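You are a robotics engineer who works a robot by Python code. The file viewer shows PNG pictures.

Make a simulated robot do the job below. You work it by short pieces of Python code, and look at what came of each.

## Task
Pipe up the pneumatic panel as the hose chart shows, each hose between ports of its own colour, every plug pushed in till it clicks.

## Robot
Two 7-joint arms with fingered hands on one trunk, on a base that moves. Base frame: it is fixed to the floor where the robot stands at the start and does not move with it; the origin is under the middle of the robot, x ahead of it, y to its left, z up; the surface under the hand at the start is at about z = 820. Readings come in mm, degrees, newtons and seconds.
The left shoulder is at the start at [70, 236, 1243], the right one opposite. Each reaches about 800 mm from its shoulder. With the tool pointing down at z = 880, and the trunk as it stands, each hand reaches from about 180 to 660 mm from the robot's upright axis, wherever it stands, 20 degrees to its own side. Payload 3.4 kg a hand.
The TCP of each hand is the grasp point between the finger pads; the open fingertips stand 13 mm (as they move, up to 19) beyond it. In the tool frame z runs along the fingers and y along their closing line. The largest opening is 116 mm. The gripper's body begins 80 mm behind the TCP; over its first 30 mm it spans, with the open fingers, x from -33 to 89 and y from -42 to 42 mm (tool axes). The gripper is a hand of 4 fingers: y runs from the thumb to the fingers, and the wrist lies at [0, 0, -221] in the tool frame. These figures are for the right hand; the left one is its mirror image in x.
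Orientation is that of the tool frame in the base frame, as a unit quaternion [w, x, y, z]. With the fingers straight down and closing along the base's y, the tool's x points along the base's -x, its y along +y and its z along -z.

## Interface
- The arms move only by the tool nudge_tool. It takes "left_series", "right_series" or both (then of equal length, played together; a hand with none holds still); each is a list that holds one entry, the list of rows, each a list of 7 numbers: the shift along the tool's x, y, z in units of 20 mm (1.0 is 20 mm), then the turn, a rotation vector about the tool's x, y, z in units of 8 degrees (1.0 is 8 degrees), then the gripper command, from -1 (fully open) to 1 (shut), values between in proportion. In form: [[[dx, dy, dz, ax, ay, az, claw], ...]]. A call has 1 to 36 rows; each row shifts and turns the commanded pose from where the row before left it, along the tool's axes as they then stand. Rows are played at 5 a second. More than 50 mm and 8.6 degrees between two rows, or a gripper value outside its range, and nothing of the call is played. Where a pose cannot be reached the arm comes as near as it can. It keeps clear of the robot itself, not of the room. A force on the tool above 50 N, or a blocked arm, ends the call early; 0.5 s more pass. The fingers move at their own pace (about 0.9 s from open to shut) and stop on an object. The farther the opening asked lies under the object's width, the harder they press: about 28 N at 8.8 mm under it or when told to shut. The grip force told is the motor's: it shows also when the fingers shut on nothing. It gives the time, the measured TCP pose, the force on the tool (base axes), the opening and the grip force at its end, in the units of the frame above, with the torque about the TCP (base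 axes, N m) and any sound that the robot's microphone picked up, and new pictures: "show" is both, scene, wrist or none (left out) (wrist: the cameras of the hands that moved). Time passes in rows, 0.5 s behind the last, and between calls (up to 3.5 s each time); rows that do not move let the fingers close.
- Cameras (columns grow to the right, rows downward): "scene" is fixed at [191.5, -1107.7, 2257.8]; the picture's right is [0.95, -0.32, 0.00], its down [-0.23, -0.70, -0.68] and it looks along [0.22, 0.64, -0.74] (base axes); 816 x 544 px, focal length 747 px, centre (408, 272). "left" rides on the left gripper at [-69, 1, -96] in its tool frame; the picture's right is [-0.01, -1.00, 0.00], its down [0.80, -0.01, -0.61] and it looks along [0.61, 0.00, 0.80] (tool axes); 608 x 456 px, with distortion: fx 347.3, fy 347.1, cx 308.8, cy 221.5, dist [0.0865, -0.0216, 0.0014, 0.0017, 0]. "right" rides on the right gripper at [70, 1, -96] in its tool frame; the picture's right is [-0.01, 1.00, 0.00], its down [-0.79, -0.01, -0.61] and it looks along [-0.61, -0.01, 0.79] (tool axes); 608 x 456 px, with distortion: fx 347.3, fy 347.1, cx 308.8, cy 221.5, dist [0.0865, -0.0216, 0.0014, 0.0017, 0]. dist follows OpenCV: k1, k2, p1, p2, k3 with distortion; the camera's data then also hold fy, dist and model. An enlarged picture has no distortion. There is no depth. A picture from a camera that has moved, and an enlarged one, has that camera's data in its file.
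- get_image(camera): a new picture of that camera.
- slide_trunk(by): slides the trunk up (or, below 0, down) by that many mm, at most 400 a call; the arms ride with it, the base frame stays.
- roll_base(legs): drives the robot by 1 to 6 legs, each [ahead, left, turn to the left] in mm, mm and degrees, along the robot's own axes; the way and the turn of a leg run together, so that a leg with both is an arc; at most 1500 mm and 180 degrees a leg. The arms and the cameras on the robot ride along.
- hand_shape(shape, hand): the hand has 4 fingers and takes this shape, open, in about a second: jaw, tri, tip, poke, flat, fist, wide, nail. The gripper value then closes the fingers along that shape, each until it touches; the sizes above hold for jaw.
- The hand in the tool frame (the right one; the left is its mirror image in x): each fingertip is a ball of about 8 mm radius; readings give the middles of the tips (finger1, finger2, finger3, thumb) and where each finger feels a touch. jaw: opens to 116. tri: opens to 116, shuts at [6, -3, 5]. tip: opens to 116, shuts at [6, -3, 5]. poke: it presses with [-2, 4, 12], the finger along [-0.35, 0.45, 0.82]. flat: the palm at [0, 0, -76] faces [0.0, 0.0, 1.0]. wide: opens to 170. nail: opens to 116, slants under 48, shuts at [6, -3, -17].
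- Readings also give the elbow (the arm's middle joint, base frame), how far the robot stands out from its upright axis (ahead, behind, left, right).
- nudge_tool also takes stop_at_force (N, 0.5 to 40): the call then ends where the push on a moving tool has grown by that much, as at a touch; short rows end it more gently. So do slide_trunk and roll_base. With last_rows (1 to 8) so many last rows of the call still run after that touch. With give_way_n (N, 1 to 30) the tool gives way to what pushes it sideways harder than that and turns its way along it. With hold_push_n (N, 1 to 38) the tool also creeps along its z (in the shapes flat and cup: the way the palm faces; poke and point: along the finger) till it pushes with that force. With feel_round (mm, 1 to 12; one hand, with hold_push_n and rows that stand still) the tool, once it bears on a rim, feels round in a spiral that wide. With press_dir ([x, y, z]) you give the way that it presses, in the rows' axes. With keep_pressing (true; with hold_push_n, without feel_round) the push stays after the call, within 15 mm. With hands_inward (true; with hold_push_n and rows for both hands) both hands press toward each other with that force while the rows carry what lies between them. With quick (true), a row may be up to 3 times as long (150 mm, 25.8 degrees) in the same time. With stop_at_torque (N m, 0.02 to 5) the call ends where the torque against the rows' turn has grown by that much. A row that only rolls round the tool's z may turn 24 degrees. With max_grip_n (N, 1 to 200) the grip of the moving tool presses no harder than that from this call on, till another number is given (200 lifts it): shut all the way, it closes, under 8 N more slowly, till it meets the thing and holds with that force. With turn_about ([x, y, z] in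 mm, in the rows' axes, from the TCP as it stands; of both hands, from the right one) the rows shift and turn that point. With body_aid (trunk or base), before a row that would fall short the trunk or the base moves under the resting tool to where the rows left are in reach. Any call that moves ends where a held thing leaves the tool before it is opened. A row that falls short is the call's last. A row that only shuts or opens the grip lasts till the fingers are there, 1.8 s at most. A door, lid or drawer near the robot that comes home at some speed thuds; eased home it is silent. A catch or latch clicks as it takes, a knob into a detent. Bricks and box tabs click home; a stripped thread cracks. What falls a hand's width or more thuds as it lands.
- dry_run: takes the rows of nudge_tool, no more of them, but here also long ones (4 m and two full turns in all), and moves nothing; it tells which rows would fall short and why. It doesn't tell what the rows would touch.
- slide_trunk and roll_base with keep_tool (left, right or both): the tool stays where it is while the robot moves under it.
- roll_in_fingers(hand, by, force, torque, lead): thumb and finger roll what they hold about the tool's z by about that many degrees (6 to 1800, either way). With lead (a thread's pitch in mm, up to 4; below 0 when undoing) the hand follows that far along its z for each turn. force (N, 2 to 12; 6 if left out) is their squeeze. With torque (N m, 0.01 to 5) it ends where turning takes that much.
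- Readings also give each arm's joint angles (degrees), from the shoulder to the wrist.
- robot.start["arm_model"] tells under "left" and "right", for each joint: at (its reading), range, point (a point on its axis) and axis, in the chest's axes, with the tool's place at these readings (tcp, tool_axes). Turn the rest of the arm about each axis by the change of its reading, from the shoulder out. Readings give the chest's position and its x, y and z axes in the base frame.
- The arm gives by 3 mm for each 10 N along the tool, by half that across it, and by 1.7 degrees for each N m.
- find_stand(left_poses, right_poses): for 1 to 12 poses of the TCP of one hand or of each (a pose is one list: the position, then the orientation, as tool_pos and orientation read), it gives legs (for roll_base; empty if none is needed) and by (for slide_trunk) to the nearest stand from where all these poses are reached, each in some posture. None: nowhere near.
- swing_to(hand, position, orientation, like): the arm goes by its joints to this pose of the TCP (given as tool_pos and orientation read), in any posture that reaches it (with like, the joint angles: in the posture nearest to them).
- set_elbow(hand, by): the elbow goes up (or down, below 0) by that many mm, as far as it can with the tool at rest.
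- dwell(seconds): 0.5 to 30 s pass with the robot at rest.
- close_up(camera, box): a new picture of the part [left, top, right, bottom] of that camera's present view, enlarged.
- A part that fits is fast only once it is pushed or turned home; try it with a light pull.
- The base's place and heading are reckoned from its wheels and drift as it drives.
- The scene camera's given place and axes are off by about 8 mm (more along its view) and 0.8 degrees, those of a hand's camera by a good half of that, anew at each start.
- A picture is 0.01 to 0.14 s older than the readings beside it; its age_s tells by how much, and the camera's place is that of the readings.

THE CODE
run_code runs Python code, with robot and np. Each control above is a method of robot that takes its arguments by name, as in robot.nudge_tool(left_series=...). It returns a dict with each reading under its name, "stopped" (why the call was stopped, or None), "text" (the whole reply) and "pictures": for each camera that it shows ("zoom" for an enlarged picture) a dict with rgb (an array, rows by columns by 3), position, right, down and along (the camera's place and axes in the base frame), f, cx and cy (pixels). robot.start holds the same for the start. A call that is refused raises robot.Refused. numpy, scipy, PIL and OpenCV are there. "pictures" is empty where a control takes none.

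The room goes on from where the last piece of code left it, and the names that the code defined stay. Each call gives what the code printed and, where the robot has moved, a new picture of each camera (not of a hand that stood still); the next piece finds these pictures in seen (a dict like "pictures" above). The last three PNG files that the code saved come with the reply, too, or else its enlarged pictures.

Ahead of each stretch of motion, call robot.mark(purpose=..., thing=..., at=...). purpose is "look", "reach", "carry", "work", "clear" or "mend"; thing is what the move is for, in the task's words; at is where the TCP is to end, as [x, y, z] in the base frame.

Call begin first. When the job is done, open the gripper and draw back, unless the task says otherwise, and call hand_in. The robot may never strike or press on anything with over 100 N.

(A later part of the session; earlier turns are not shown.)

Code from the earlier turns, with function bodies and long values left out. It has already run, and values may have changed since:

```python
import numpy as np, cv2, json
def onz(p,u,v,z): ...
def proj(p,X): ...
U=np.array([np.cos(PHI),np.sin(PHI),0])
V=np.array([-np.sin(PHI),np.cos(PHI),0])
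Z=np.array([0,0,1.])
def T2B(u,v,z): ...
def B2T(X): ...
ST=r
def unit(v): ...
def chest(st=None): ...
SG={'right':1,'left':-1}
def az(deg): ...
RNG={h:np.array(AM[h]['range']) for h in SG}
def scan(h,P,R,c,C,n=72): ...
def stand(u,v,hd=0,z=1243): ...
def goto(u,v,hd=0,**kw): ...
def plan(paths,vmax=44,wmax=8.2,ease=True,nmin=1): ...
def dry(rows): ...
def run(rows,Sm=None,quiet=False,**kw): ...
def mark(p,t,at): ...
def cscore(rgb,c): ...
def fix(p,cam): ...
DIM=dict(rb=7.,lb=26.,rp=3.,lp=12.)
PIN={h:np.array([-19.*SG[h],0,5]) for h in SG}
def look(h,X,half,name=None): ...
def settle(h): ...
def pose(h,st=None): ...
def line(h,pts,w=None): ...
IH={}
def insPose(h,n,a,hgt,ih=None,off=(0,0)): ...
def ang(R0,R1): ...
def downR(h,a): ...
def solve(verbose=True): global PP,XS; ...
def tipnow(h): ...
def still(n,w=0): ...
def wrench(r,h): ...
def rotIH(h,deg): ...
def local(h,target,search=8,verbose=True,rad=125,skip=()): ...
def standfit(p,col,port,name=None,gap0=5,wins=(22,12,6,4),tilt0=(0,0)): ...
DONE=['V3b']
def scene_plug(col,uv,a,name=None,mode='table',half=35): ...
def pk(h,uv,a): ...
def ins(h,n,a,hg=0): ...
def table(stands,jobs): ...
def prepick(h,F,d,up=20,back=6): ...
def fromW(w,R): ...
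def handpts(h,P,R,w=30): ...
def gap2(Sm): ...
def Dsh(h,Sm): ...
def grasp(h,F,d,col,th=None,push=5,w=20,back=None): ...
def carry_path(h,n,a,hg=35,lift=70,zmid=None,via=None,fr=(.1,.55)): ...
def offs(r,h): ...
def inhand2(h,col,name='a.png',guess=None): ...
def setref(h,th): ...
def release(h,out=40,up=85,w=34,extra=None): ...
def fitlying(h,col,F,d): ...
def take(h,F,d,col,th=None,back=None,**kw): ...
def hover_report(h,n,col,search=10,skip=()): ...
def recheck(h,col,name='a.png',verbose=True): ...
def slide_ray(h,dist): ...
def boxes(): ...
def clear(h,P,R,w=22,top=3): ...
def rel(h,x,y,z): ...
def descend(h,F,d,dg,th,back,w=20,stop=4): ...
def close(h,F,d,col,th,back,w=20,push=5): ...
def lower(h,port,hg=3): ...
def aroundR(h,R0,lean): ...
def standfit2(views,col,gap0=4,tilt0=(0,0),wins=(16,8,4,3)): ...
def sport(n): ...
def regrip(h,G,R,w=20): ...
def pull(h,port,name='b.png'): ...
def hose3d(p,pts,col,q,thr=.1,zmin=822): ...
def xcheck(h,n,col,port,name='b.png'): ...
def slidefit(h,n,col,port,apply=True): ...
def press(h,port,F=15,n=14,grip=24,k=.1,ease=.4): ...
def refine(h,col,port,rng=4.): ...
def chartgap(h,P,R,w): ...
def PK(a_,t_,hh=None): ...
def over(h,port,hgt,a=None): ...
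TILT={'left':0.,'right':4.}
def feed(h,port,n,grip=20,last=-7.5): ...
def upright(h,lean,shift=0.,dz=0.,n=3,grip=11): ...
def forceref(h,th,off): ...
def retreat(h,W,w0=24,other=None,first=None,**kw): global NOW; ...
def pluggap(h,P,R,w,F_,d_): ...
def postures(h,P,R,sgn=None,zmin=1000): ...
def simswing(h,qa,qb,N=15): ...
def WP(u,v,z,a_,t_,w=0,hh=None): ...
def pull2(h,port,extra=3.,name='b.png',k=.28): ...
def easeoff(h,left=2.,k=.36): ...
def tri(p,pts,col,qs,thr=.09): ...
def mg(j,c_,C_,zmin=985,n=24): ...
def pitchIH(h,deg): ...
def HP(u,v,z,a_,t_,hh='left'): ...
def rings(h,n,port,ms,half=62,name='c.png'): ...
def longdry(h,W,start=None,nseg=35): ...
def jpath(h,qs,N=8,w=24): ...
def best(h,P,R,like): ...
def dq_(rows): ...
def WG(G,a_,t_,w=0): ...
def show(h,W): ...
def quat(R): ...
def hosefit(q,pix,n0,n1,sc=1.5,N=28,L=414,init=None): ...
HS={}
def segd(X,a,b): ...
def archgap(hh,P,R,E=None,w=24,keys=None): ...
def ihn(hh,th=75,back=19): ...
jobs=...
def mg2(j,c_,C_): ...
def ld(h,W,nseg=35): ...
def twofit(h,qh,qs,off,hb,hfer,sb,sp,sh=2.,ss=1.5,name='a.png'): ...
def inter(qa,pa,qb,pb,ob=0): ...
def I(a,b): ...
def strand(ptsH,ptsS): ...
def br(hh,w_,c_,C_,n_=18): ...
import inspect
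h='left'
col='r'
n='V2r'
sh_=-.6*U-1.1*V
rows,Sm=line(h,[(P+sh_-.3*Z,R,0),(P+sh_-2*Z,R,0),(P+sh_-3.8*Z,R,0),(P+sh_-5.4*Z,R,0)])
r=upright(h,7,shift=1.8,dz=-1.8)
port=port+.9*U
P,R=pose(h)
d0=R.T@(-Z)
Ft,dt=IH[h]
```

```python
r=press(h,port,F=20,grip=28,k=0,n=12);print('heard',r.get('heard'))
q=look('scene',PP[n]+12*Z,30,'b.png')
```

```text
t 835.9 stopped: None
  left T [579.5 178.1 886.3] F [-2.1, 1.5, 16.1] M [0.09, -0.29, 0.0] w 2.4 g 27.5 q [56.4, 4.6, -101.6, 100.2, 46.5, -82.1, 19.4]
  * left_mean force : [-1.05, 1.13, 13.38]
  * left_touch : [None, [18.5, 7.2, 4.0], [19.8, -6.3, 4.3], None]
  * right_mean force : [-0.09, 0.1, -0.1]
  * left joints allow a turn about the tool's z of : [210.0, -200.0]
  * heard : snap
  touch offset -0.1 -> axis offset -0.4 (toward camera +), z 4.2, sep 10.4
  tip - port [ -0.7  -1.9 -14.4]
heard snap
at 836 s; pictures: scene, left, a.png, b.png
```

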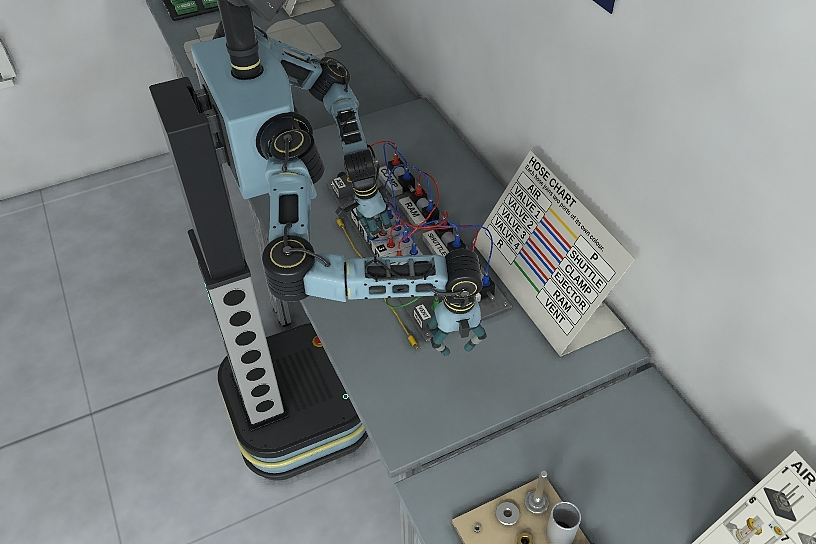

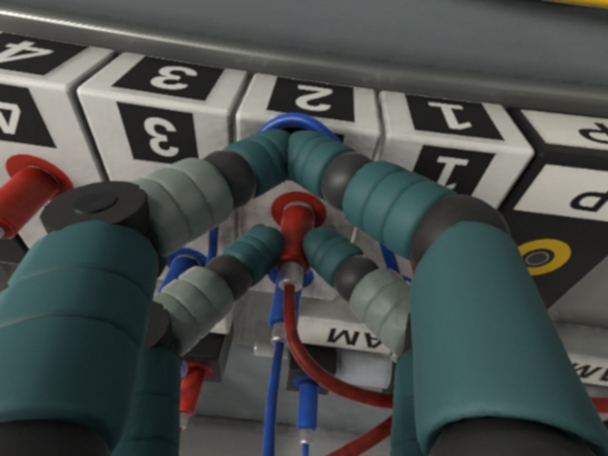

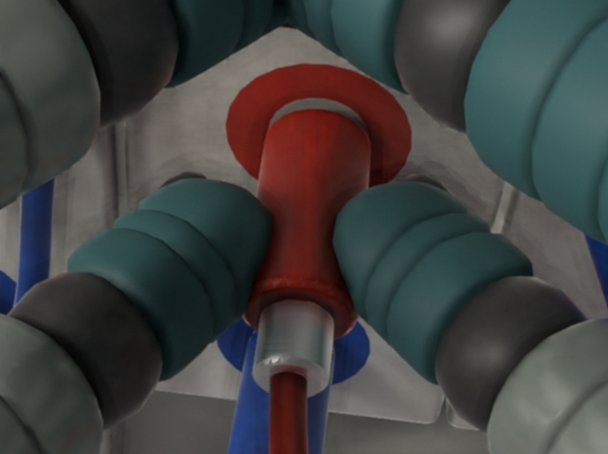

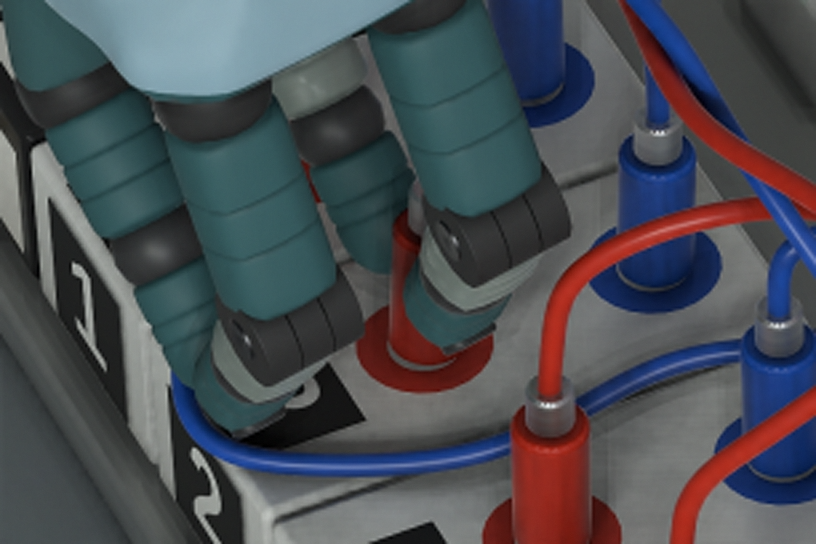

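```python
r=easeoff(h,left=1)
r=pull(h,port,'a.png')
q=look('scene',PP[n]+12*Z,30,'b.png')
```

```text
eased [-1.0, -0.3, 3.6]
  pull: [-1.96, -1.51, -2.95] [-1.6, -1.4, -3.8] None tip - port [ -1.4  -0.5 -12.3]
at 838 s; pictures: scene, a.png, b.png
```

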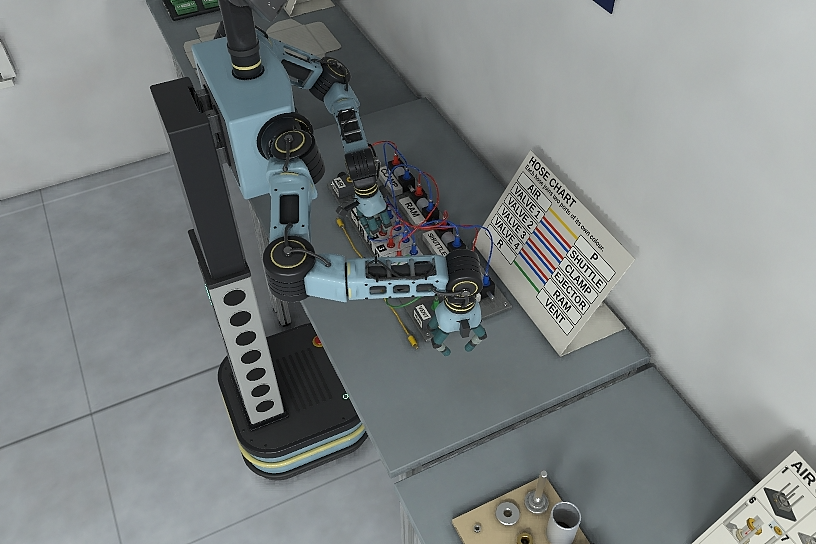

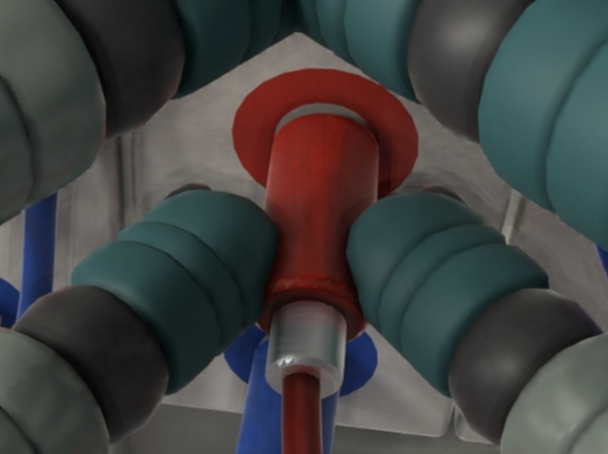

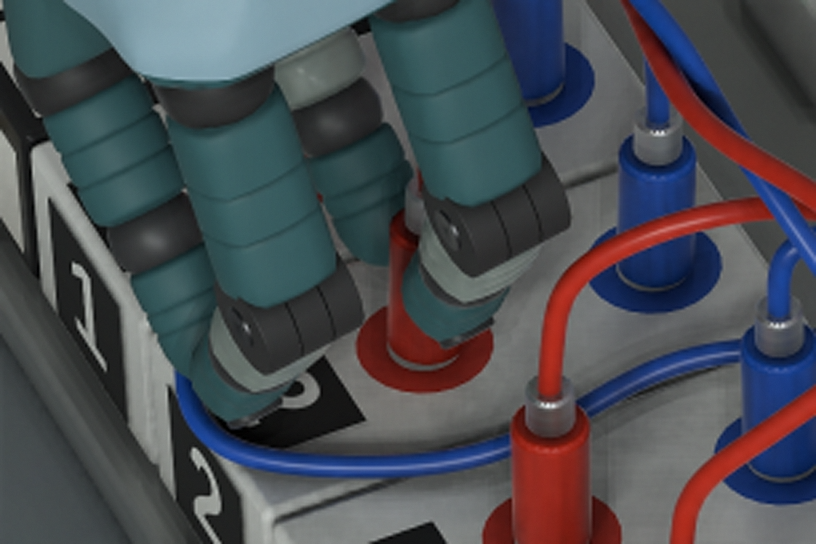

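```python
DONE.append(n);print(len(DONE))
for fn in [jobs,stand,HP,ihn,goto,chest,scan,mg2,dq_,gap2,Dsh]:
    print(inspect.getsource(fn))
```

```text
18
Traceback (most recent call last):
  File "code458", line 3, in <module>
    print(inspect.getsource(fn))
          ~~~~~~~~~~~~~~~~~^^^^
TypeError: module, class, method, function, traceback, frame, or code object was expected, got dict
at 838 s; pictures: none, as the robot has not moved
```

```python
J={}
J['Ya0']=HP(527,301,829,48,75,'right');J['Ya1']=HP(487,301,829,87,75,'right')
J['exc']=HP(430,480,880,100,60,'right')
for a_ in (45,70,90,110):
    J['AIR%d'%a_]=('right',*insPose('right','AIR',a_,10,ihn('right')))
J['P90']=('right',*insPose('right','P',90,10,ihn('right')))
J['Yb']=HP(480,80,829,-82,75,'left')
for a_ in (-174,-150):
    J['Pl%d'%a_]=('left',*insPose('left','P',a_,10,ihn('left')))
J['AIRl']=('left',*insPose('left','AIR',-100,10,ihn('left')))
print(list(J))
for u_,v_ in ((291,270),(290,330),(290,380),(260,330),(260,380),(320,350)):
  for z_ in (1311,1260):
    c_,C_=stand(u_,v_,0,z_);print(u_,v_,z_,[mg2(j,c_,C_) for j in J.values()])
```

```text
['Ya0', 'Ya1', 'exc', 'AIR45', 'AIR70', 'AIR90', 'AIR110', 'P90', 'Yb', 'Pl-174', 'Pl-150', 'AIRl']
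291 270 1311 [45, 45, 37, -1, -1, -1, -1, 21, 35, 24, 27, 23]
291 270 1260 [31, 33, 33, -1, -1, -1, -1, 22, 43, 18, 25, 18]
290 330 1311 [42, 45, 33, -1, -1, -1, -1, 27, 24, 27, 22, 27]
290 330 1260 [28, 32, 23, 11, -1, -1, -1, 27, 31, 26, 21, 26]
290 380 1311 [41, 46, 27, 19, 16, 15, 16, 29, 12, 18, 12, 28]
290 380 1260 [27, 33, 16, 21, 17, 16, 17, 25, 20, 17, 11, 28]
260 330 1311 [42, 48, 35, -1, -1, -1, -1, 27, 23, 28, 23, 29]
260 330 1260 [29, 34, 25, -1, -1, -1, -1, 28, 30, 28, 22, 29]
260 380 1311 [41, 49, 29, 18, 15, 15, 16, 28, 15, 19, 14, 29]
260 380 1260 [28, 35, 19, 20, 17, 17, 17, 25, 19, 18, 13, 29]
320 350 1311 [41, 43, 28, 15, 12, 11, 12, 29, 20, 22, 17, 27]
320 350 1260 [27, 30, 18, 15, 11, 9, 9, 26, 27, 20, 15, 25]
at 838 s; pictures: none, as the robot has not moved
```

```python
c,C=chest();g='right'
print(ST['right_joint angles'],RNG[g].tolist())
for w_ in [WP(505,-250,1030,72,12,28,g),WP(480,-50,1000,65,40,28,g),WP(480,130,960,55,62,28,g),WP(510,275,900,48,75,28,g),WP(527,301,829,48,75,28,g),WP(487,301,829,87,75,28,g),WP(405,520,880,100,68,28,g),WP(520,400,950,95,30,28,g),(*J['P90'][1:],0)]:
    br(g,w_,c,C)
print()
for a_ in (40,45,50,55,60):
    print(a_,[clear(g,*WP(u_,v_,829.5,a_,75,0,g)[:2],w_,1)[0] for u_,v_,w_ in ((527,303,28),(524,303,28),(527,307,24),(524,307,24))])
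q=look('scene',T2B(525,310,826),45,'a.png')
```

```text
[100.9, 118.1, -101.5, 97.3, 89.4, -89.5, -8.7] [[-66.0, 170.0], [-23.0, 147.0], [-147.0, 147.0], [2.0, 144.0], [-164.0, 164.0], [-115.0, 115.0], [-172.0, 172.0]]
[ 505. -250. 1030.] 339 (173, 'plugVENT') [(5, [-43, 41, 61, 120, 75, -110, 5]), (20, [56, 127, -83, 120, 111, -61, 3]), (24, [114, 6, 112, 120, 76, 69, 79])]
[ 480.  -50. 1000.] 242 (136, 'plugVENT') [(1, [42, 131, -97, 142, 142, -30, -20]), (1, [-53, 11, 52, 142, 86, -97, 11]), (1, [96, -3, 124, 142, 96, 101, 63]), (1, [-14, 138, -64, 142, 44, 33, 88])]
[480. 130. 960.] 235 (103, 'valves') []
[510. 275. 900.] 346 (38, 'valves') [(25, [26, 44, -117, 118, 100, 54, 16]), (10, [156, 136, 118, 118, 75, 21, 18]), (12, [-53, 18, -28, 118, 115, -16, -43])]
[527. 301. 829.] 423 (2, 'plate') [(46, [9, 36, -97, 98, 86, 42, 26]), (0, [170, 146, 107, 98, 68, 28, 32]), (20, [-46, 2, -22, 98, 111, -28, -49])]
[487. 301. 829.] 428 (10, 'plate') [(45, [25, 42, -102, 96, 13, 22, 97]), (47, [-13, 34, -52, 96, 116, -35, -28]), (1, [167, 146, 128, 96, 116, -35, -28])]
[405. 520. 880.] 449 (103, 'plate') [(29, [8, 6, -85, 90, 53, -24, 41]), (16, [50, -6, -128, 90, 132, 17, 11])]
[520. 400. 950.] 363 (77, 'AIR') [(29, [63, 8, -102, 114, 52, -59, 105])]
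[609. 282. 910.] 459 (26, 'valves') [(18, [70, -5, -107, 87, 72, -89, 95])]

40 [(1, 'valves', 0), (4, 'valves', 0), (2, 'valves', 0), (5, 'valves', 0)]
45 [(0, 'plate', 18), (3, 'plate', 18), (2, 'plate', 18), (5, 'plate', 18)]
50 [(-2, 'valves', 4), (1, 'valves', 4), (0, 'plate', 19), (3, 'plate', 20)]
55 [(-4, 'valves', 5), (-2, 'valves', 6), (-3, 'valves', 5), (-1, 'valves', 6)]
60 [(-7, 'valves', 24), (-5, 'valves', 6), (-5, 'valves', 24), (-4, 'valves', 6)]
at 838 s; pictures: a.png
```

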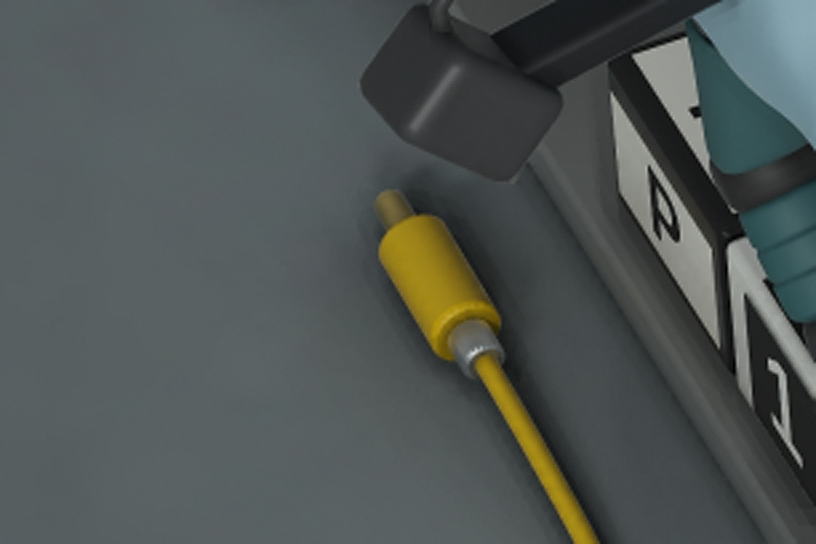

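```python
Fy,dy=scene_plug('y',T2B(527,320,826),az(90))[:2] if False else (None,None)
qa=np.array(ST['right_joint angles'])
hv=WP(508,282,885,48,75,28,g)
qb=best(g,hv[0],hv[1],np.array([20,42,-105,110,92,48,20]));print(qb)
for x in simswing(g,qa,qb,15):print(x)
```

```text
[  16.6   44.  -107.   114.    95.8   48.3   16.3]
([521.0, -346.0, 1056.0], (258, 'silencer'), 1041)
([565.0, -335.0, 1039.0], (231, 'silencer'), 1024)
([605.0, -313.0, 1016.0], (195, 'silencer'), 1000)
([640.0, -279.0, 988.0], (153, 'silencer'), 971)
([666.0, -236.0, 958.0], (109, 'plugVENT'), 938)
([682.0, -184.0, 926.0], (58, 'plugVENT'), 904)
([687.0, -126.0, 897.0], (6, 'plugVENT'), 872)
([682.0, -64.0, 872.0], (-7, 'VENT'), 845)
([668.0, -0.0, 853.0], (-10, 'valves'), 824)
([647.0, 62.0, 843.0], (-13, 'valves'), 811)
([620.0, 120.0, 841.0], (-14, 'plugR'), 808)
([591.0, 173.0, 848.0], (-13, 'plugV3r'), 815)
([562.0, 218.0, 862.0], (-11, 'valves'), 830)
([534.0, 255.0, 882.0], (-4, 'valves'), 851)
([508.0, 282.0, 905.0], (30, 'valves'), 877)
at 838 s; pictures: none, as the robot has not moved
```

```python
Wr=[WP(495,-280,1000,72,20,28,g),WP(465,-170,940,62,45,28,g),WP(455,0,912,55,65,28,g),WP(472,170,897,50,75,28,g),WP(508,282,885,48,75,28,g)]
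for w_ in Wr:br(g,w_,c,C)
print(ld(g,Wr))
rows,Sm=plan({g:Wr});print(len(rows[g]),dq_(rows),Dsh(g,Sm))
print([clear(g,p_,r_,28,1)[0][:2] for p_,r_ in zip(Sm[g][0],Sm[g][1])])
```

```text
[ 495. -280. 1000.] 393 (181, 'plugVENT') [(12, [-48, 43, 61, 106, 82, -103, -6]), (24, [53, 122, -89, 106, 125, -59, -16]), (34, [104, 19, 112, 106, 78, 81, 77]), (8, [-24, 138, -61, 106, 22, 45, 109])]
[ 465. -170.  940.] 383 (106, 'VENT') [(14, [89, 132, -127, 109, 130, -61, -23]), (10, [-42, 17, 58, 109, 88, -104, -9]), (27, [143, 57, 119, 109, 45, 58, 86]), (30, [-5, 117, -78, 109, 23, 49, 102])]
[455.  -0. 912.] 342 (92, 'valves') [(13, [-53, -8, 43, 119, 94, -92, -18]), (24, [0, 97, -91, 119, 43, 48, 73])]
[472. 170. 897.] 338 (69, 'valves') [(23, [16, 67, -112, 120, 72, 49, 37]), (19, [151, 115, 119, 120, 52, 34, 48]), (1, [-64, 36, -15, 120, 150, -27, -66])]
[508. 282. 885.] 363 (32, 'valves') [(30, [22, 42, -113, 114, 98, 52, 17]), (7, [155, 139, 119, 114, 69, 21, 23]), (13, [-52, 15, -28, 114, 117, -18, -47])]
right hand would fall short: row 19, 20, 21, 22, 23, 24, 25, 26, 27, 28, 29, 30, 31, 32, 33, 34, 35 (row 19: joint 2, 3 at its end (1 is at the should
18 right hand would fall short: row 10, 11, 12, 13, 14, 15, 16, 17, 18 (row 10: joint 2, 3 at its end (1 is at the shoulder); short by 35.0 mm and 4.0 de [423, 414, 401, 391, 386, 385, 384, 372, 359, 349, 343, 335, 330, 330, 336, 341, 348, 357, 363]
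[(255, 'silencer'), (237, 'plugVENT'), (203, 'plugVENT'), (173, 'plugVENT'), (149, 'VENT'), (128, 'VENT'), (109, 'VENT'), (92, 'VENT'), (89, 'VENT'), (89, 'VENT'), (89, 'VENT'), (85, 'valves'), (81, 'valves'), (75, 'valves'), (68, 'valves'), (60, 'valves'), (47, 'valves'), (35, 'valves'), (29, 'valves')]
at 838 s; pictures: scene
```

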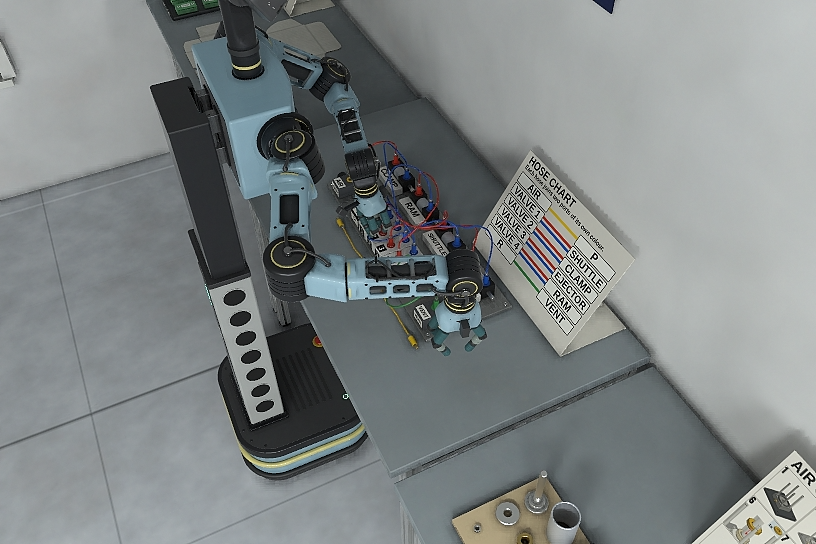

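```python
res=[]
for (u_,v_,z_,a_,t_) in [(465,-170,960,62,45),(455,-80,950,58,55),(455,0,930,55,65),(440,0,940,55,65),(440,80,930,52,70),(460,170,915,50,75),(430,170,930,50,75)]:
    w_=WP(u_,v_,z_,a_,t_,28,g);o,D=scan(g,w_[0],w_[1],c,C,36)
    o=[x for x in o if x[1][5]>0 and x[1][4]>0 and x[1][2]<0 and x[0]>12 and x[2][2]>985]
    for x in o[::2]:
        s=simswing(g,qa,x[1],13);Pn=np.array([k[0] for k in s])
        res.append((min(k[1][0] for k in s),min(k[2] for k in s),int(np.linalg.norm(np.diff(Pn,axis=0),axis=1).sum()),int(Pn[:,0].max()),(u_,v_,z_),int(x[0]),x[1].round().astype(int).tolist(),B2T(x[2]).round().tolist()))
for x in sorted(res,key=lambda x:-x[0])[:24]:print(x)
```

```text
(119, 944, 449, 551, (465, -170, 960), 14, [-51, 133, -58, 111, 57, 69, 79], [488.0, -195.0, 1405.0])
(119, 940, 444, 568, (465, -170, 960), 22, [-27, 125, -67, 111, 40, 57, 90], [417.0, -216.0, 1426.0])
(118, 941, 467, 591, (465, -170, 960), 26, [4, 120, -83, 111, 17, 49, 108], [341.0, -225.0, 1424.0])
(76, 912, 466, 571, (455, -80, 950), 21, [-44, 122, -58, 121, 56, 62, 71], [444.0, -222.0, 1389.0])
(73, 914, 488, 590, (455, -80, 950), 22, [33, 117, -110, 121, 11, 43, 106], [283.0, -228.0, 1390.0])
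(71, 908, 469, 580, (455, -80, 950), 22, [-8, 115, -81, 121, 37, 50, 85], [364.0, -234.0, 1400.0])
(29, 871, 550, 594, (440, 0, 940), 19, [-42, 106, -58, 124, 53, 57, 63], [391.0, -245.0, 1339.0])
(26, 865, 538, 582, (440, 0, 940), 19, [31, 106, -121, 124, 32, 46, 79], [308.0, -243.0, 1346.0])
(17, 869, 555, 606, (455, 0, 930), 21, [-41, 104, -55, 123, 52, 54, 66], [386.0, -246.0, 1332.0])
(14, 863, 538, 592, (455, 0, 930), 20, [40, 104, -127, 123, 30, 43, 82], [304.0, -243.0, 1334.0])
(-10, 808, 736, 618, (430, 170, 930), 17, [-29, 71, -71, 127, 57, 42, 38], [300.0, -223.0, 1208.0])
(-11, 812, 723, 633, (460, 170, 915), 19, [-21, 70, -74, 124, 60, 39, 41], [313.0, -220.0, 1196.0])
(-12, 819, 710, 641, (460, 170, 915), 18, [29, 66, -128, 124, 76, 55, 32], [395.0, -216.0, 1188.0])
(-12, 815, 723, 625, (430, 170, 930), 17, [25, 68, -130, 127, 74, 57, 29], [383.0, -219.0, 1191.0])
at 838 s; pictures: none, as the robot has not moved
```

```python
qm=np.array([-8,115,-81,121,37,50,85])
for x in simswing(g,qa,qm,9):print(x)
tail=[WP(455,0,915,55,65,28,g),WP(472,170,897,50,75,28,g),WP(508,282,885,48,75,28,g)]
opts={'jp':jpath(g,[qa,qm],6,28)+tail,
 'v1':[WP(450,-310,960,75,0,28,g),WP(420,-240,915,70,15,28,g),WP(440,-120,915,60,45,28,g)]+tail,
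 'v2':[WP(440,-300,950,75,0,28,g),WP(390,-230,900,70,0,28,g),WP(420,-130,905,60,35,28,g)]+tail,
 'v3':[WP(460,-300,980,70,5,28,g),WP(420,-200,930,60,10,28,g),WP(420,-80,915,55,30,28,g),WP(450,60,905,52,55,28,g)]+tail[1:],
 'v4':[WP(490,-290,980,60,5,28,g),WP(470,-200,930,45,15,28,g),WP(460,-80,915,40,35,28,g),WP(460,60,905,45,58,28,g)]+tail[1:]}
for k,W_ in opts.items():
    rows,Sm=plan({g:W_});print(k,len(rows[g]),dq_(rows),min(Dsh(g,Sm)))
```

```text
([521.0, -346.0, 1056.0], (258, 'silencer'), 1041)
([533.0, -380.0, 1032.0], (259, 'silencer'), 1015)
([549.0, -399.0, 1015.0], (251, 'plugVENT'), 993)
([567.0, -395.0, 998.0], (228, 'plugVENT'), 973)
([580.0, -364.0, 977.0], (198, 'plugVENT'), 953)
([580.0, -308.0, 956.0], (145, 'silencer'), 931)
([559.0, -234.0, 940.0], (90, 'silencer'), 911)
([517.0, -151.0, 941.0], (73, 'VENT'), 912)
([462.0, -75.0, 969.0], (107, 'VENT'), 942)
jp 24 every row is in reach 330
v1 20 right hand would fall short: row 12, 13, 14, 15, 16, 17, 18, 19, 20 (row 12: joint 3, 5 at its end (1 is at the shoulder); short by 22.0 mm and 4.0 de 326
v2 22 every row is in reach 306
v3 18 right hand would fall short: row 11, 12, 13, 14, 15, 16, 17, 18 (row 11: joint 3 at its end (1 is at the shoulder); short by 16.0 mm and 3.0 degrees;  265
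v4 17 right hand would fall short: row 10, 11, 12, 13, 14, 15, 16, 17 (row 10: joint 3 at its end (1 is at the shoulder); short by 39.0 mm and 7.0 degrees;  269
at 838 s; pictures: scene
```

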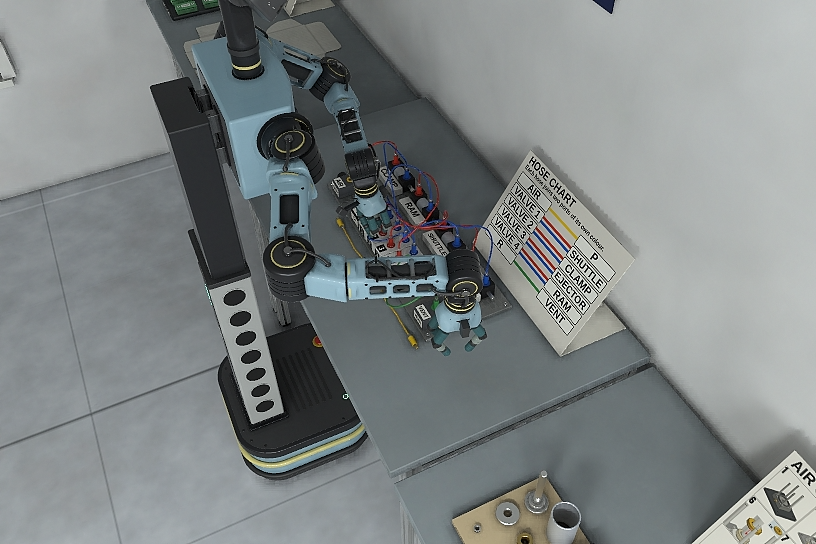

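```python
q=look('scene',T2B(520,-50,860),150,'a.png')
g_=cscore(q['rgb'],'g')>.08
ys,xs=np.nonzero(g_);i=xs.argmin();print(xs[i],ys[i])
for z_ in(824,850,880,910,940):print(z_,B2T(onz(q,xs[i],ys[i],z_)))
print(type(HS), (list(HS.keys()) if isinstance(HS,dict) else len(HS)))
```

```text
311 12
824 [568.9 192.3 824. ]
850 [559.1 168.5 850. ]
880 [547.8 141.  880. ]
910 [536.6 113.5 910. ]
940 [525.3  86.  940. ]
<class 'dict'> ['CLb', 'RAMb', 'RAMr']
at 838 s; pictures: a.png
```

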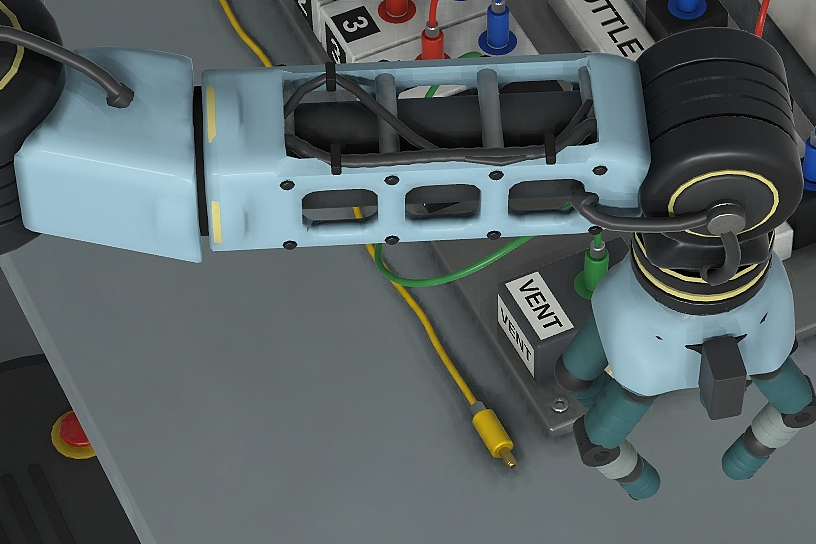

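```python
h='left';P,R=pose(h);a=unit(R[:,0]*SG[h]*[1,1,0])
first=[(P+2*a+12*Z,R,18),(P+11*a+45*Z,R,19),(P+32*a+88*Z,R,22)]
Wl=[WP(545,215,1012,-170,0,26,h),WP(545,330,1012,-150,20,28,h),WP(545,455,1005,-125,40,28,h),WP(555,580,1010,-100,45,28,h)]
Wr=[WP(440,-300,955,75,0,28,g),WP(388,-230,905,70,0,28,g),WP(405,-130,915,60,35,28,g),WP(435,0,926,55,63,28,g),WP(462,170,905,50,75,28,g),WP(508,282,885,48,75,28,g)]
rows,Sm=retreat(h,Wl,w0=18,other={g:Wr},first=first)
print(len(rows[h]),dq_(rows))
print([B2T(p_).round().tolist() for p_ in Sm[h][0][:9]])
```

```text
left D 267 414 clear [(46, 'plugV2r'), (75, 'plugV2r')]
right D 303 423 clear [(28, 'valves'), (37, 'valves')]
gap 264
23 right hand would fall short: row 15, 16, 17, 18, 19, 20, 21, 22, 23 (row 15: joint 3, 5 at its end (1 is at the shoulder); short by 9.0 mm and 2.0 deg
[[580.0, 178.0, 888.0], [577.0, 178.0, 904.0], [569.0, 177.0, 932.0], [556.0, 176.0, 959.0], [543.0, 178.0, 985.0], [531.0, 194.0, 1007.0], [526.0, 218.0, 1018.0], [527.0, 239.0, 1020.0], [528.0, 260.0, 1021.0]]
at 838 s; pictures: scene
```

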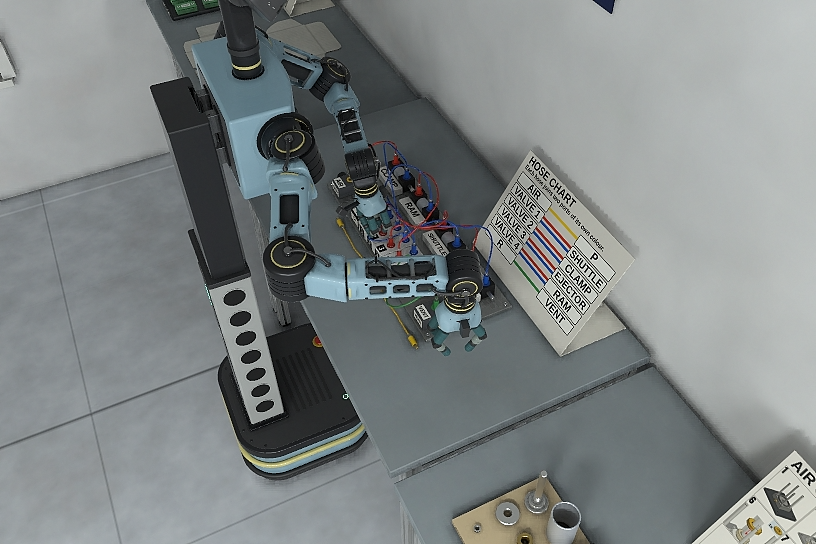

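```python
tail=[WP(435,0,926,55,63,28,g),WP(462,170,905,50,75,28,g),WP(508,282,885,48,75,28,g)]
def var(du,t2,t3,a2=70,z2=905):
    return [WP(440+du,-305,950,75,-3,28,g),WP(388+du,-235,z2,a2,t2,28,g),WP(405+du*.5,-130,912,60,t3,28,g)]+tail
for k in [(0,-8,25),(0,-15,20),(-15,-8,25),(10,-8,25),(0,-8,15),(0,0,25),(0,-8,25,80),(0,-8,25,60)]:
    rows,Sm=plan({g:var(*k)});print(k,len(rows[g]),dq_(rows)[:70],min(Dsh(g,Sm)))
for qm in ([-8,115,-81,121,37,50,85],[-5,112,-82,124,37,45,85],[0,112,-88,124,40,40,80]):
    W_=jpath(g,[qa,np.array(qm)],6,28);print(B2T(W_[-1][0]));rows,Sm=plan({g:W_+tail[1:]});print(len(rows[g]),dq_(rows)[:70],min(Dsh(g,Sm)))
```

```text
(0, -8, 25) 23 every row is in reach 284
(0, -15, 20) 24 every row is in reach 269
(-15, -8, 25) 23 every row is in reach 283
(10, -8, 25) 23 every row is in reach 285
(0, -8, 15) 23 every row is in reach 262
(0, 0, 25) 22 every row is in reach 292
(0, -8, 25, 80) 23 every row is in reach 282
(0, -8, 25, 60) 23 every row is in reach 285
[461.6 -74.5 969. ]
24 every row is in reach 305
[465.5 -44.2 962. ]
23 every row is in reach 304
[456.7 -61.8 944.8]
22 every row is in reach 305
at 838 s; pictures: scene
```

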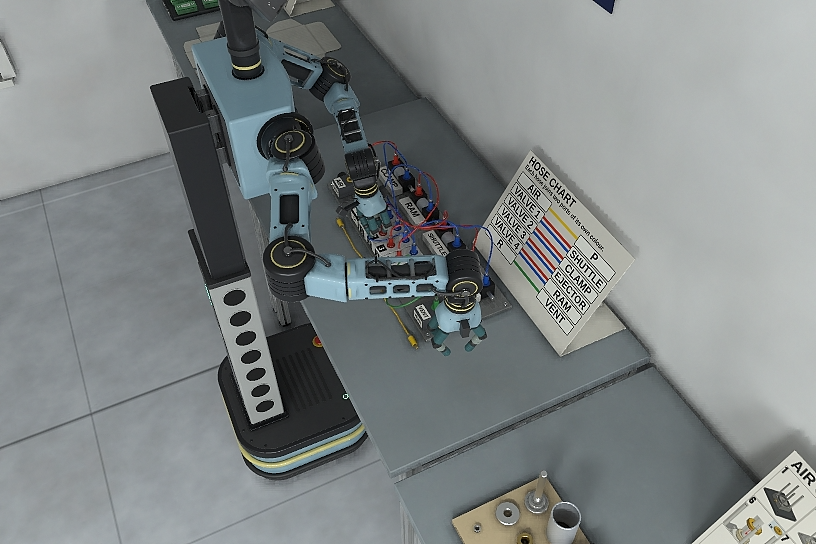

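```python
Wr=var(0,-4,25)
rows,Sm=retreat(h,Wl,w0=18,other={g:Wr},first=first)
t_=dq_(rows);print(len(rows[h]),t_)
if 'every row' in t_:
    mark('clear','red hose plug in valve 2',Sm[h][0][5])
    r=run({k:v[:6] for k,v in rows.items()},max_grip_n=20);print(r.get('heard'))
    q=look('scene',T2B(630,230,930),150,'b.png')
```

```text
left D 267 414 clear [(46, 'plugV2r'), (75, 'plugV2r')]
right D 290 423 clear [(28, 'valves'), (37, 'valves')]
gap 264
23 right hand would fall short: row 16, 17, 18, 19, 20, 21, 22, 23 (row 16: joint 3, 5 at its end (1 is at the shoulder); short by 39.0 mm and 6.0 degree
at 838 s; pictures: scene
```

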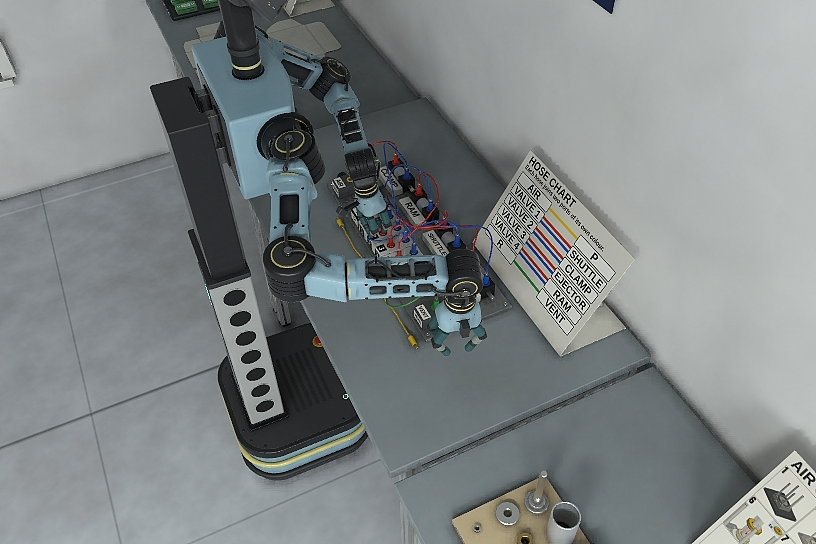

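```python
for qm in ([-8,115,-81,121,37,50,85],[-5,112,-82,124,37,45,85],[0,112,-88,124,40,40,80]):
    W_=jpath(g,[qa,np.array(qm)],6,28)
    rows,Sm=retreat(h,Wl,w0=18,other={g:W_+tail[1:]},first=first);print(len(rows[g]),dq_(rows)[:90])
for k in [(0,-8,25),(0,-15,20),(-15,-8,25)]:
    rows,Sm=retreat(h,Wl,w0=18,other={g:var(*k)},first=first);print(k,len(rows[g]),dq_(rows)[:90])
```

```text
left D 267 414 clear [(40, 'plugV2r'), (66, 'plugV2r')]
right D 305 423 clear [(28, 'valves'), (37, 'valves')]
gap 264
25 right hand would fall short: row 18, 19, 20, 21, 22, 23, 24, 25 (row 18: joint 3, 5 at its
left D 267 414 clear [(43, 'plugV2r'), (71, 'plugV2r')]
right D 304 423 clear [(28, 'valves'), (37, 'valves')]
gap 264
24 right hand would fall short: row 17, 18, 19, 20, 21, 22, 23, 24 (row 17: joint 3, 5 at its
left D 267 414 clear [(46, 'plugV2r'), (75, 'plugV2r')]
right D 305 423 clear [(28, 'valves'), (37, 'valves')]
gap 264
23 right hand would fall short: row 16, 17, 18, 19, 20, 21, 22, 23 (row 16: joint 3, 5 at its
left D 267 414 clear [(43, 'plugV2r'), (71, 'plugV2r')]
right D 284 423 clear [(28, 'valves'), (37, 'valves')]
gap 264
(0, -8, 25) 24 right hand would fall short: row 16, 17, 18, 19, 20, 21, 22, 23, 24 (row 16: joint 3, 5 at
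left D 267 414 clear [(40, 'plugV2r'), (66, 'plugV2r')]
right D 269 423 clear [(28, 'valves'), (37, 'valves')]
gap 264
(0, -15, 20) 25 right hand would fall short: row 17, 18, 19, 20, 21, 22, 23, 24, 25 (row 17: joint 3, 5 at
left D 267 414 clear [(43, 'plugV2r'), (71, 'plugV2r')]
right D 283 423 clear [(28, 'valves'), (37, 'valves')]
gap 264
(-15, -8, 25) 24 right hand would fall short: row 16, 17, 18, 19, 20, 21, 22, 23, 24 (row 16: joint 3, 5 at
at 838 s; pictures: scene
```

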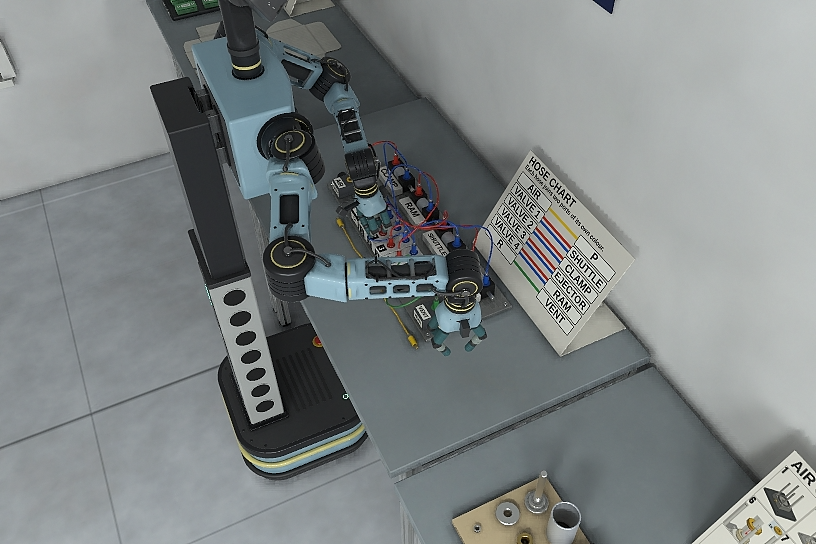

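```python
rows,Sm=retreat(h,Wl,w0=18,first=first,vmax=36)
t_=dq_(rows);print(len(rows[h]),t_,[B2T(p_).round().tolist() for p_ in Sm[h][0][:7]])
if 'every row' in t_:
    mark('clear','red hose plug in valve 2',Sm[h][0][-1])
    r=run({k:v[:6] for k,v in rows.items()},max_grip_n=20);print(r.get('heard'))
    q=look('scene',T2B(630,230,930),150,'b.png')
```

```text
left D 267 414 clear [(59, 'plugV2r'), (89, 'plugV2r')]
gap 395
18 every row is in reach [[580.0, 178.0, 888.0], [576.0, 178.0, 906.0], [566.0, 177.0, 940.0], [550.0, 175.0, 971.0], [535.0, 186.0, 999.0], [526.0, 213.0, 1017.0], [527.0, 243.0, 1020.0]]
t 841.6 stopped: None
  left T [ 528.2  213.6 1017.3] F [0.3, 0.2, 0.2] M [-0.01, -0.02, -0.01] w 27.0 g 0.0 q [64.8, 7.9, -89.1, 121.5, 66.9, -100.1, 32.9]
  * left joints allow a turn about the tool's z of : [210.0, -140.0]
None
at 842 s; pictures: scene, left, b.png
```

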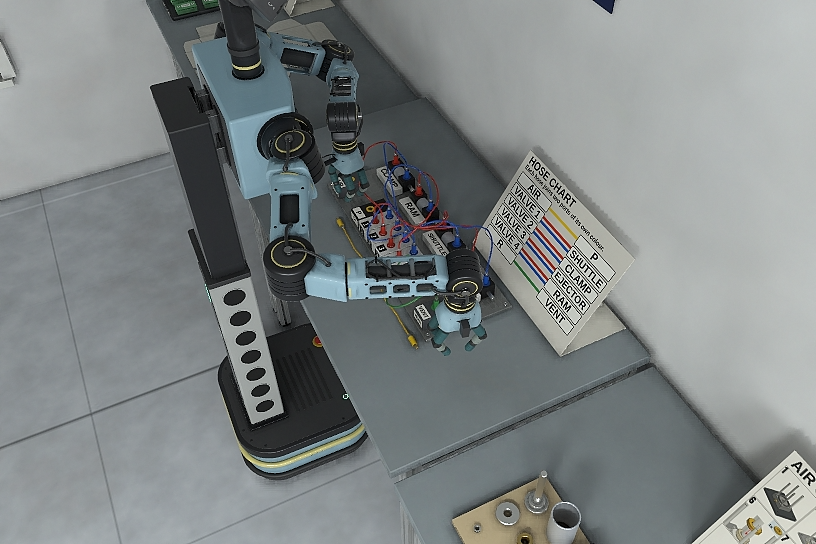

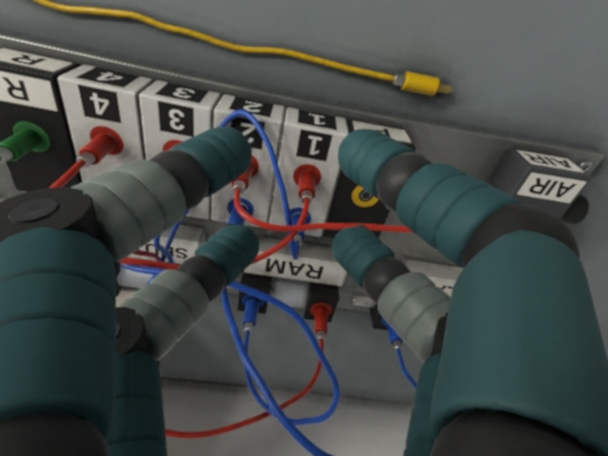

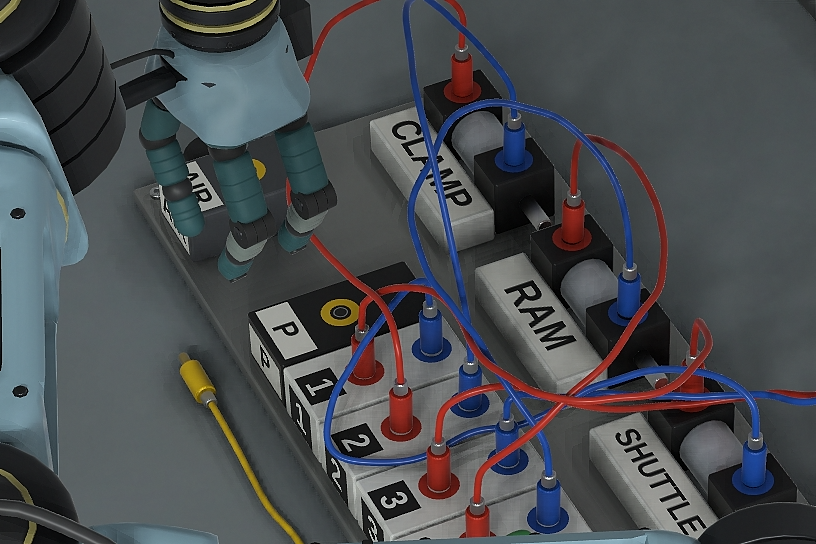

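```python
qs=q
qh=look(h,T2B(610,300,930),110,'a.png')
def tri_curve(qs,spx,qh,hpx,zr=(860,1060)):
    hp=np.array(hpx,float);seg=np.vstack([np.linspace(a_,b_,30) for a_,b_ in zip(hp[:-1],hp[1:])]);out=[]
    for x,y in spx:
        zs=np.arange(*zr,1.);X=np.array([onz(qs,x,y,z_) for z_ in zs]);uv=np.array([proj(qh,X_) for X_ in X])
        D=np.linalg.norm(uv[:,None]-seg[None],axis=2).min(1);i=D.argmin();out.append(B2T(X[i]));print((x,y),B2T(X[i]),round(D[i],1))
    return np.array(out)
ph=fix(robot.get_image(camera=h)['pictures'][h],h)
```

```text
at 842 s; pictures: a.png
```

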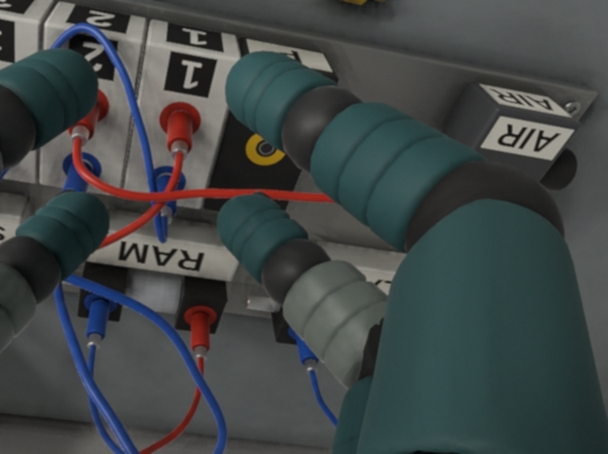

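```python
RH=tri_curve(qs,[(400,350),(392,320),(375,295),(350,270),(330,252),(313,235),(296,212),(289,190)],qh,[(76,140),(78,170),(95,188),(130,196),(200,194),(270,196),(330,199),(450,205),(600,212)])
Fy,dy=fitlying(h,'y',T2B(527,320,826),az(90))
Fs,ds=scene_plug('y',(527,307),90,'c.png')
```

```text
(400, 350) [601.8 183.9 923. ] 1.0
(392, 320) [605.  200.7 930. ] 0.6
(375, 295) [613.1 241.4 912. ] 0.1
(350, 270) [609.7 267.7 911. ] 0.3
(330, 252) [603.8 281.4 916. ] 0.5
(313, 235) [599.5 294.6 920. ] 0.4
(296, 212) [604.  329.8 908. ] 0.7
(289, 190) [621.1 381.9 878. ] 0.7
  table [526.  318.6 826. ] 88.8 (83, 36)
  free5 [526.4 319.3 824.3] 89.7 pitch 4.4 (85, 37)
  free  [526.4 319.3 824.2] 88.7 (81, 34)
  scene plug [527.3 320.  826.5] az 88.8 dz 0.00 (83, 15)
at 842 s; pictures: a.png, c.png
```

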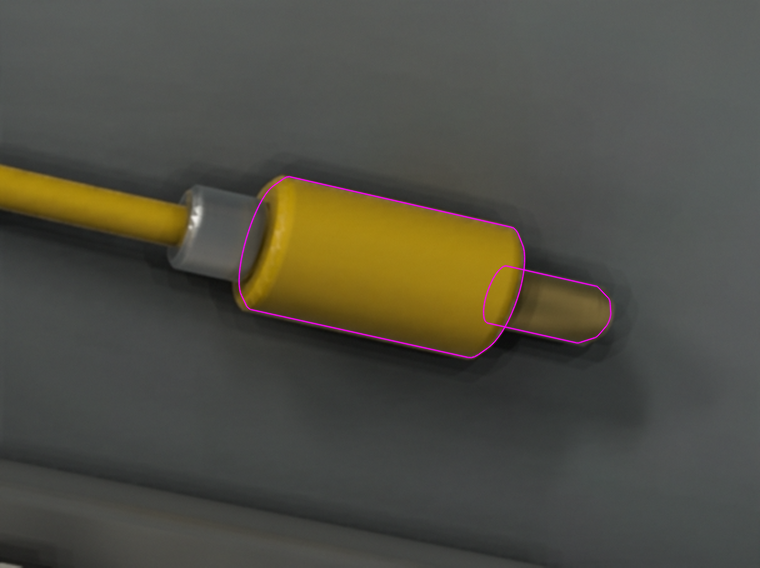

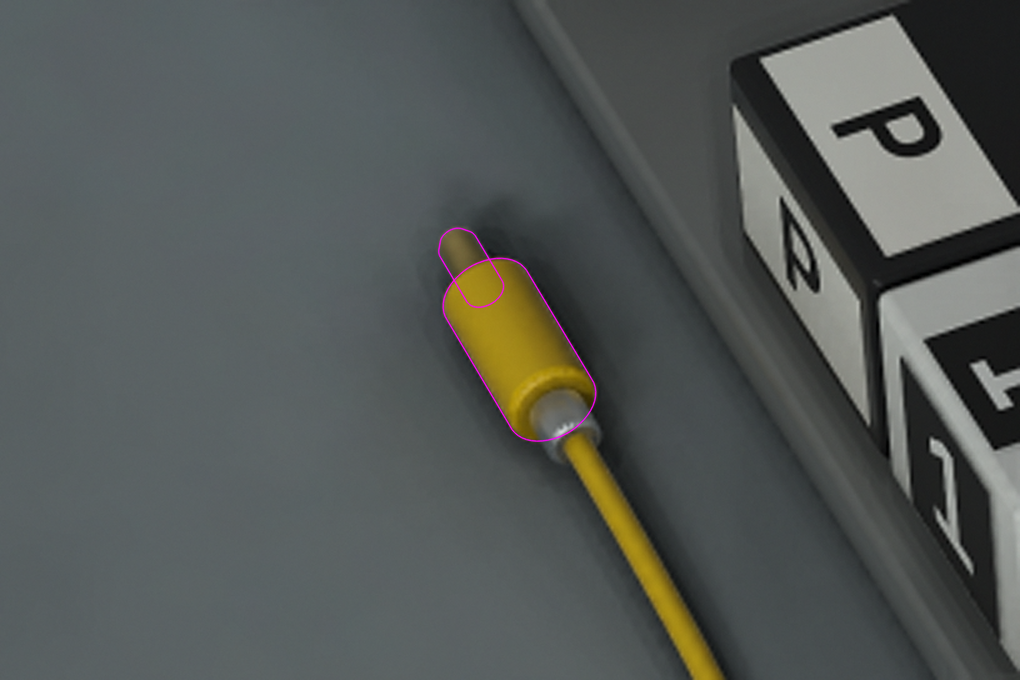

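```python
QS1,QH1=qs,qh
rows,Sm=plan({h:Wl[1:]},vmax=42)
if dry(rows):
    r=run(rows,Sm);print(r.get('heard'))
qs=look('scene',T2B(630,330,930),130,'b.png')
c,C=chest()
for k in [(0,-4,25),(0,-8,25),(0,0,25)]:
    rows,Sm=plan({g:var(*k)});print(k,len(rows[g]),dq_(rows)[:70],min(Dsh(g,Sm)))
```

```text
12 rows; every row is in reach
t 845.0 stopped: None
  left T [ 549.3  574.1 1028.7] F [-0.2, -0.3, 0.9] M [0.0, -0.01, 0.01] w 28.8 g 0.1 q [40.6, 111.1, -77.0, 122.6, 139.5, -60.2, -24.4]
  * left joints allow a turn about the tool's z of : [150.0, -210.0]
  err left [-3.2  1.4  1. ] 0.2
None
(0, -4, 25) 22 every row is in reach 293
(0, -8, 25) 23 every row is in reach 287
(0, 0, 25) 22 every row is in reach 294
at 845 s; pictures: scene, left, b.png
```

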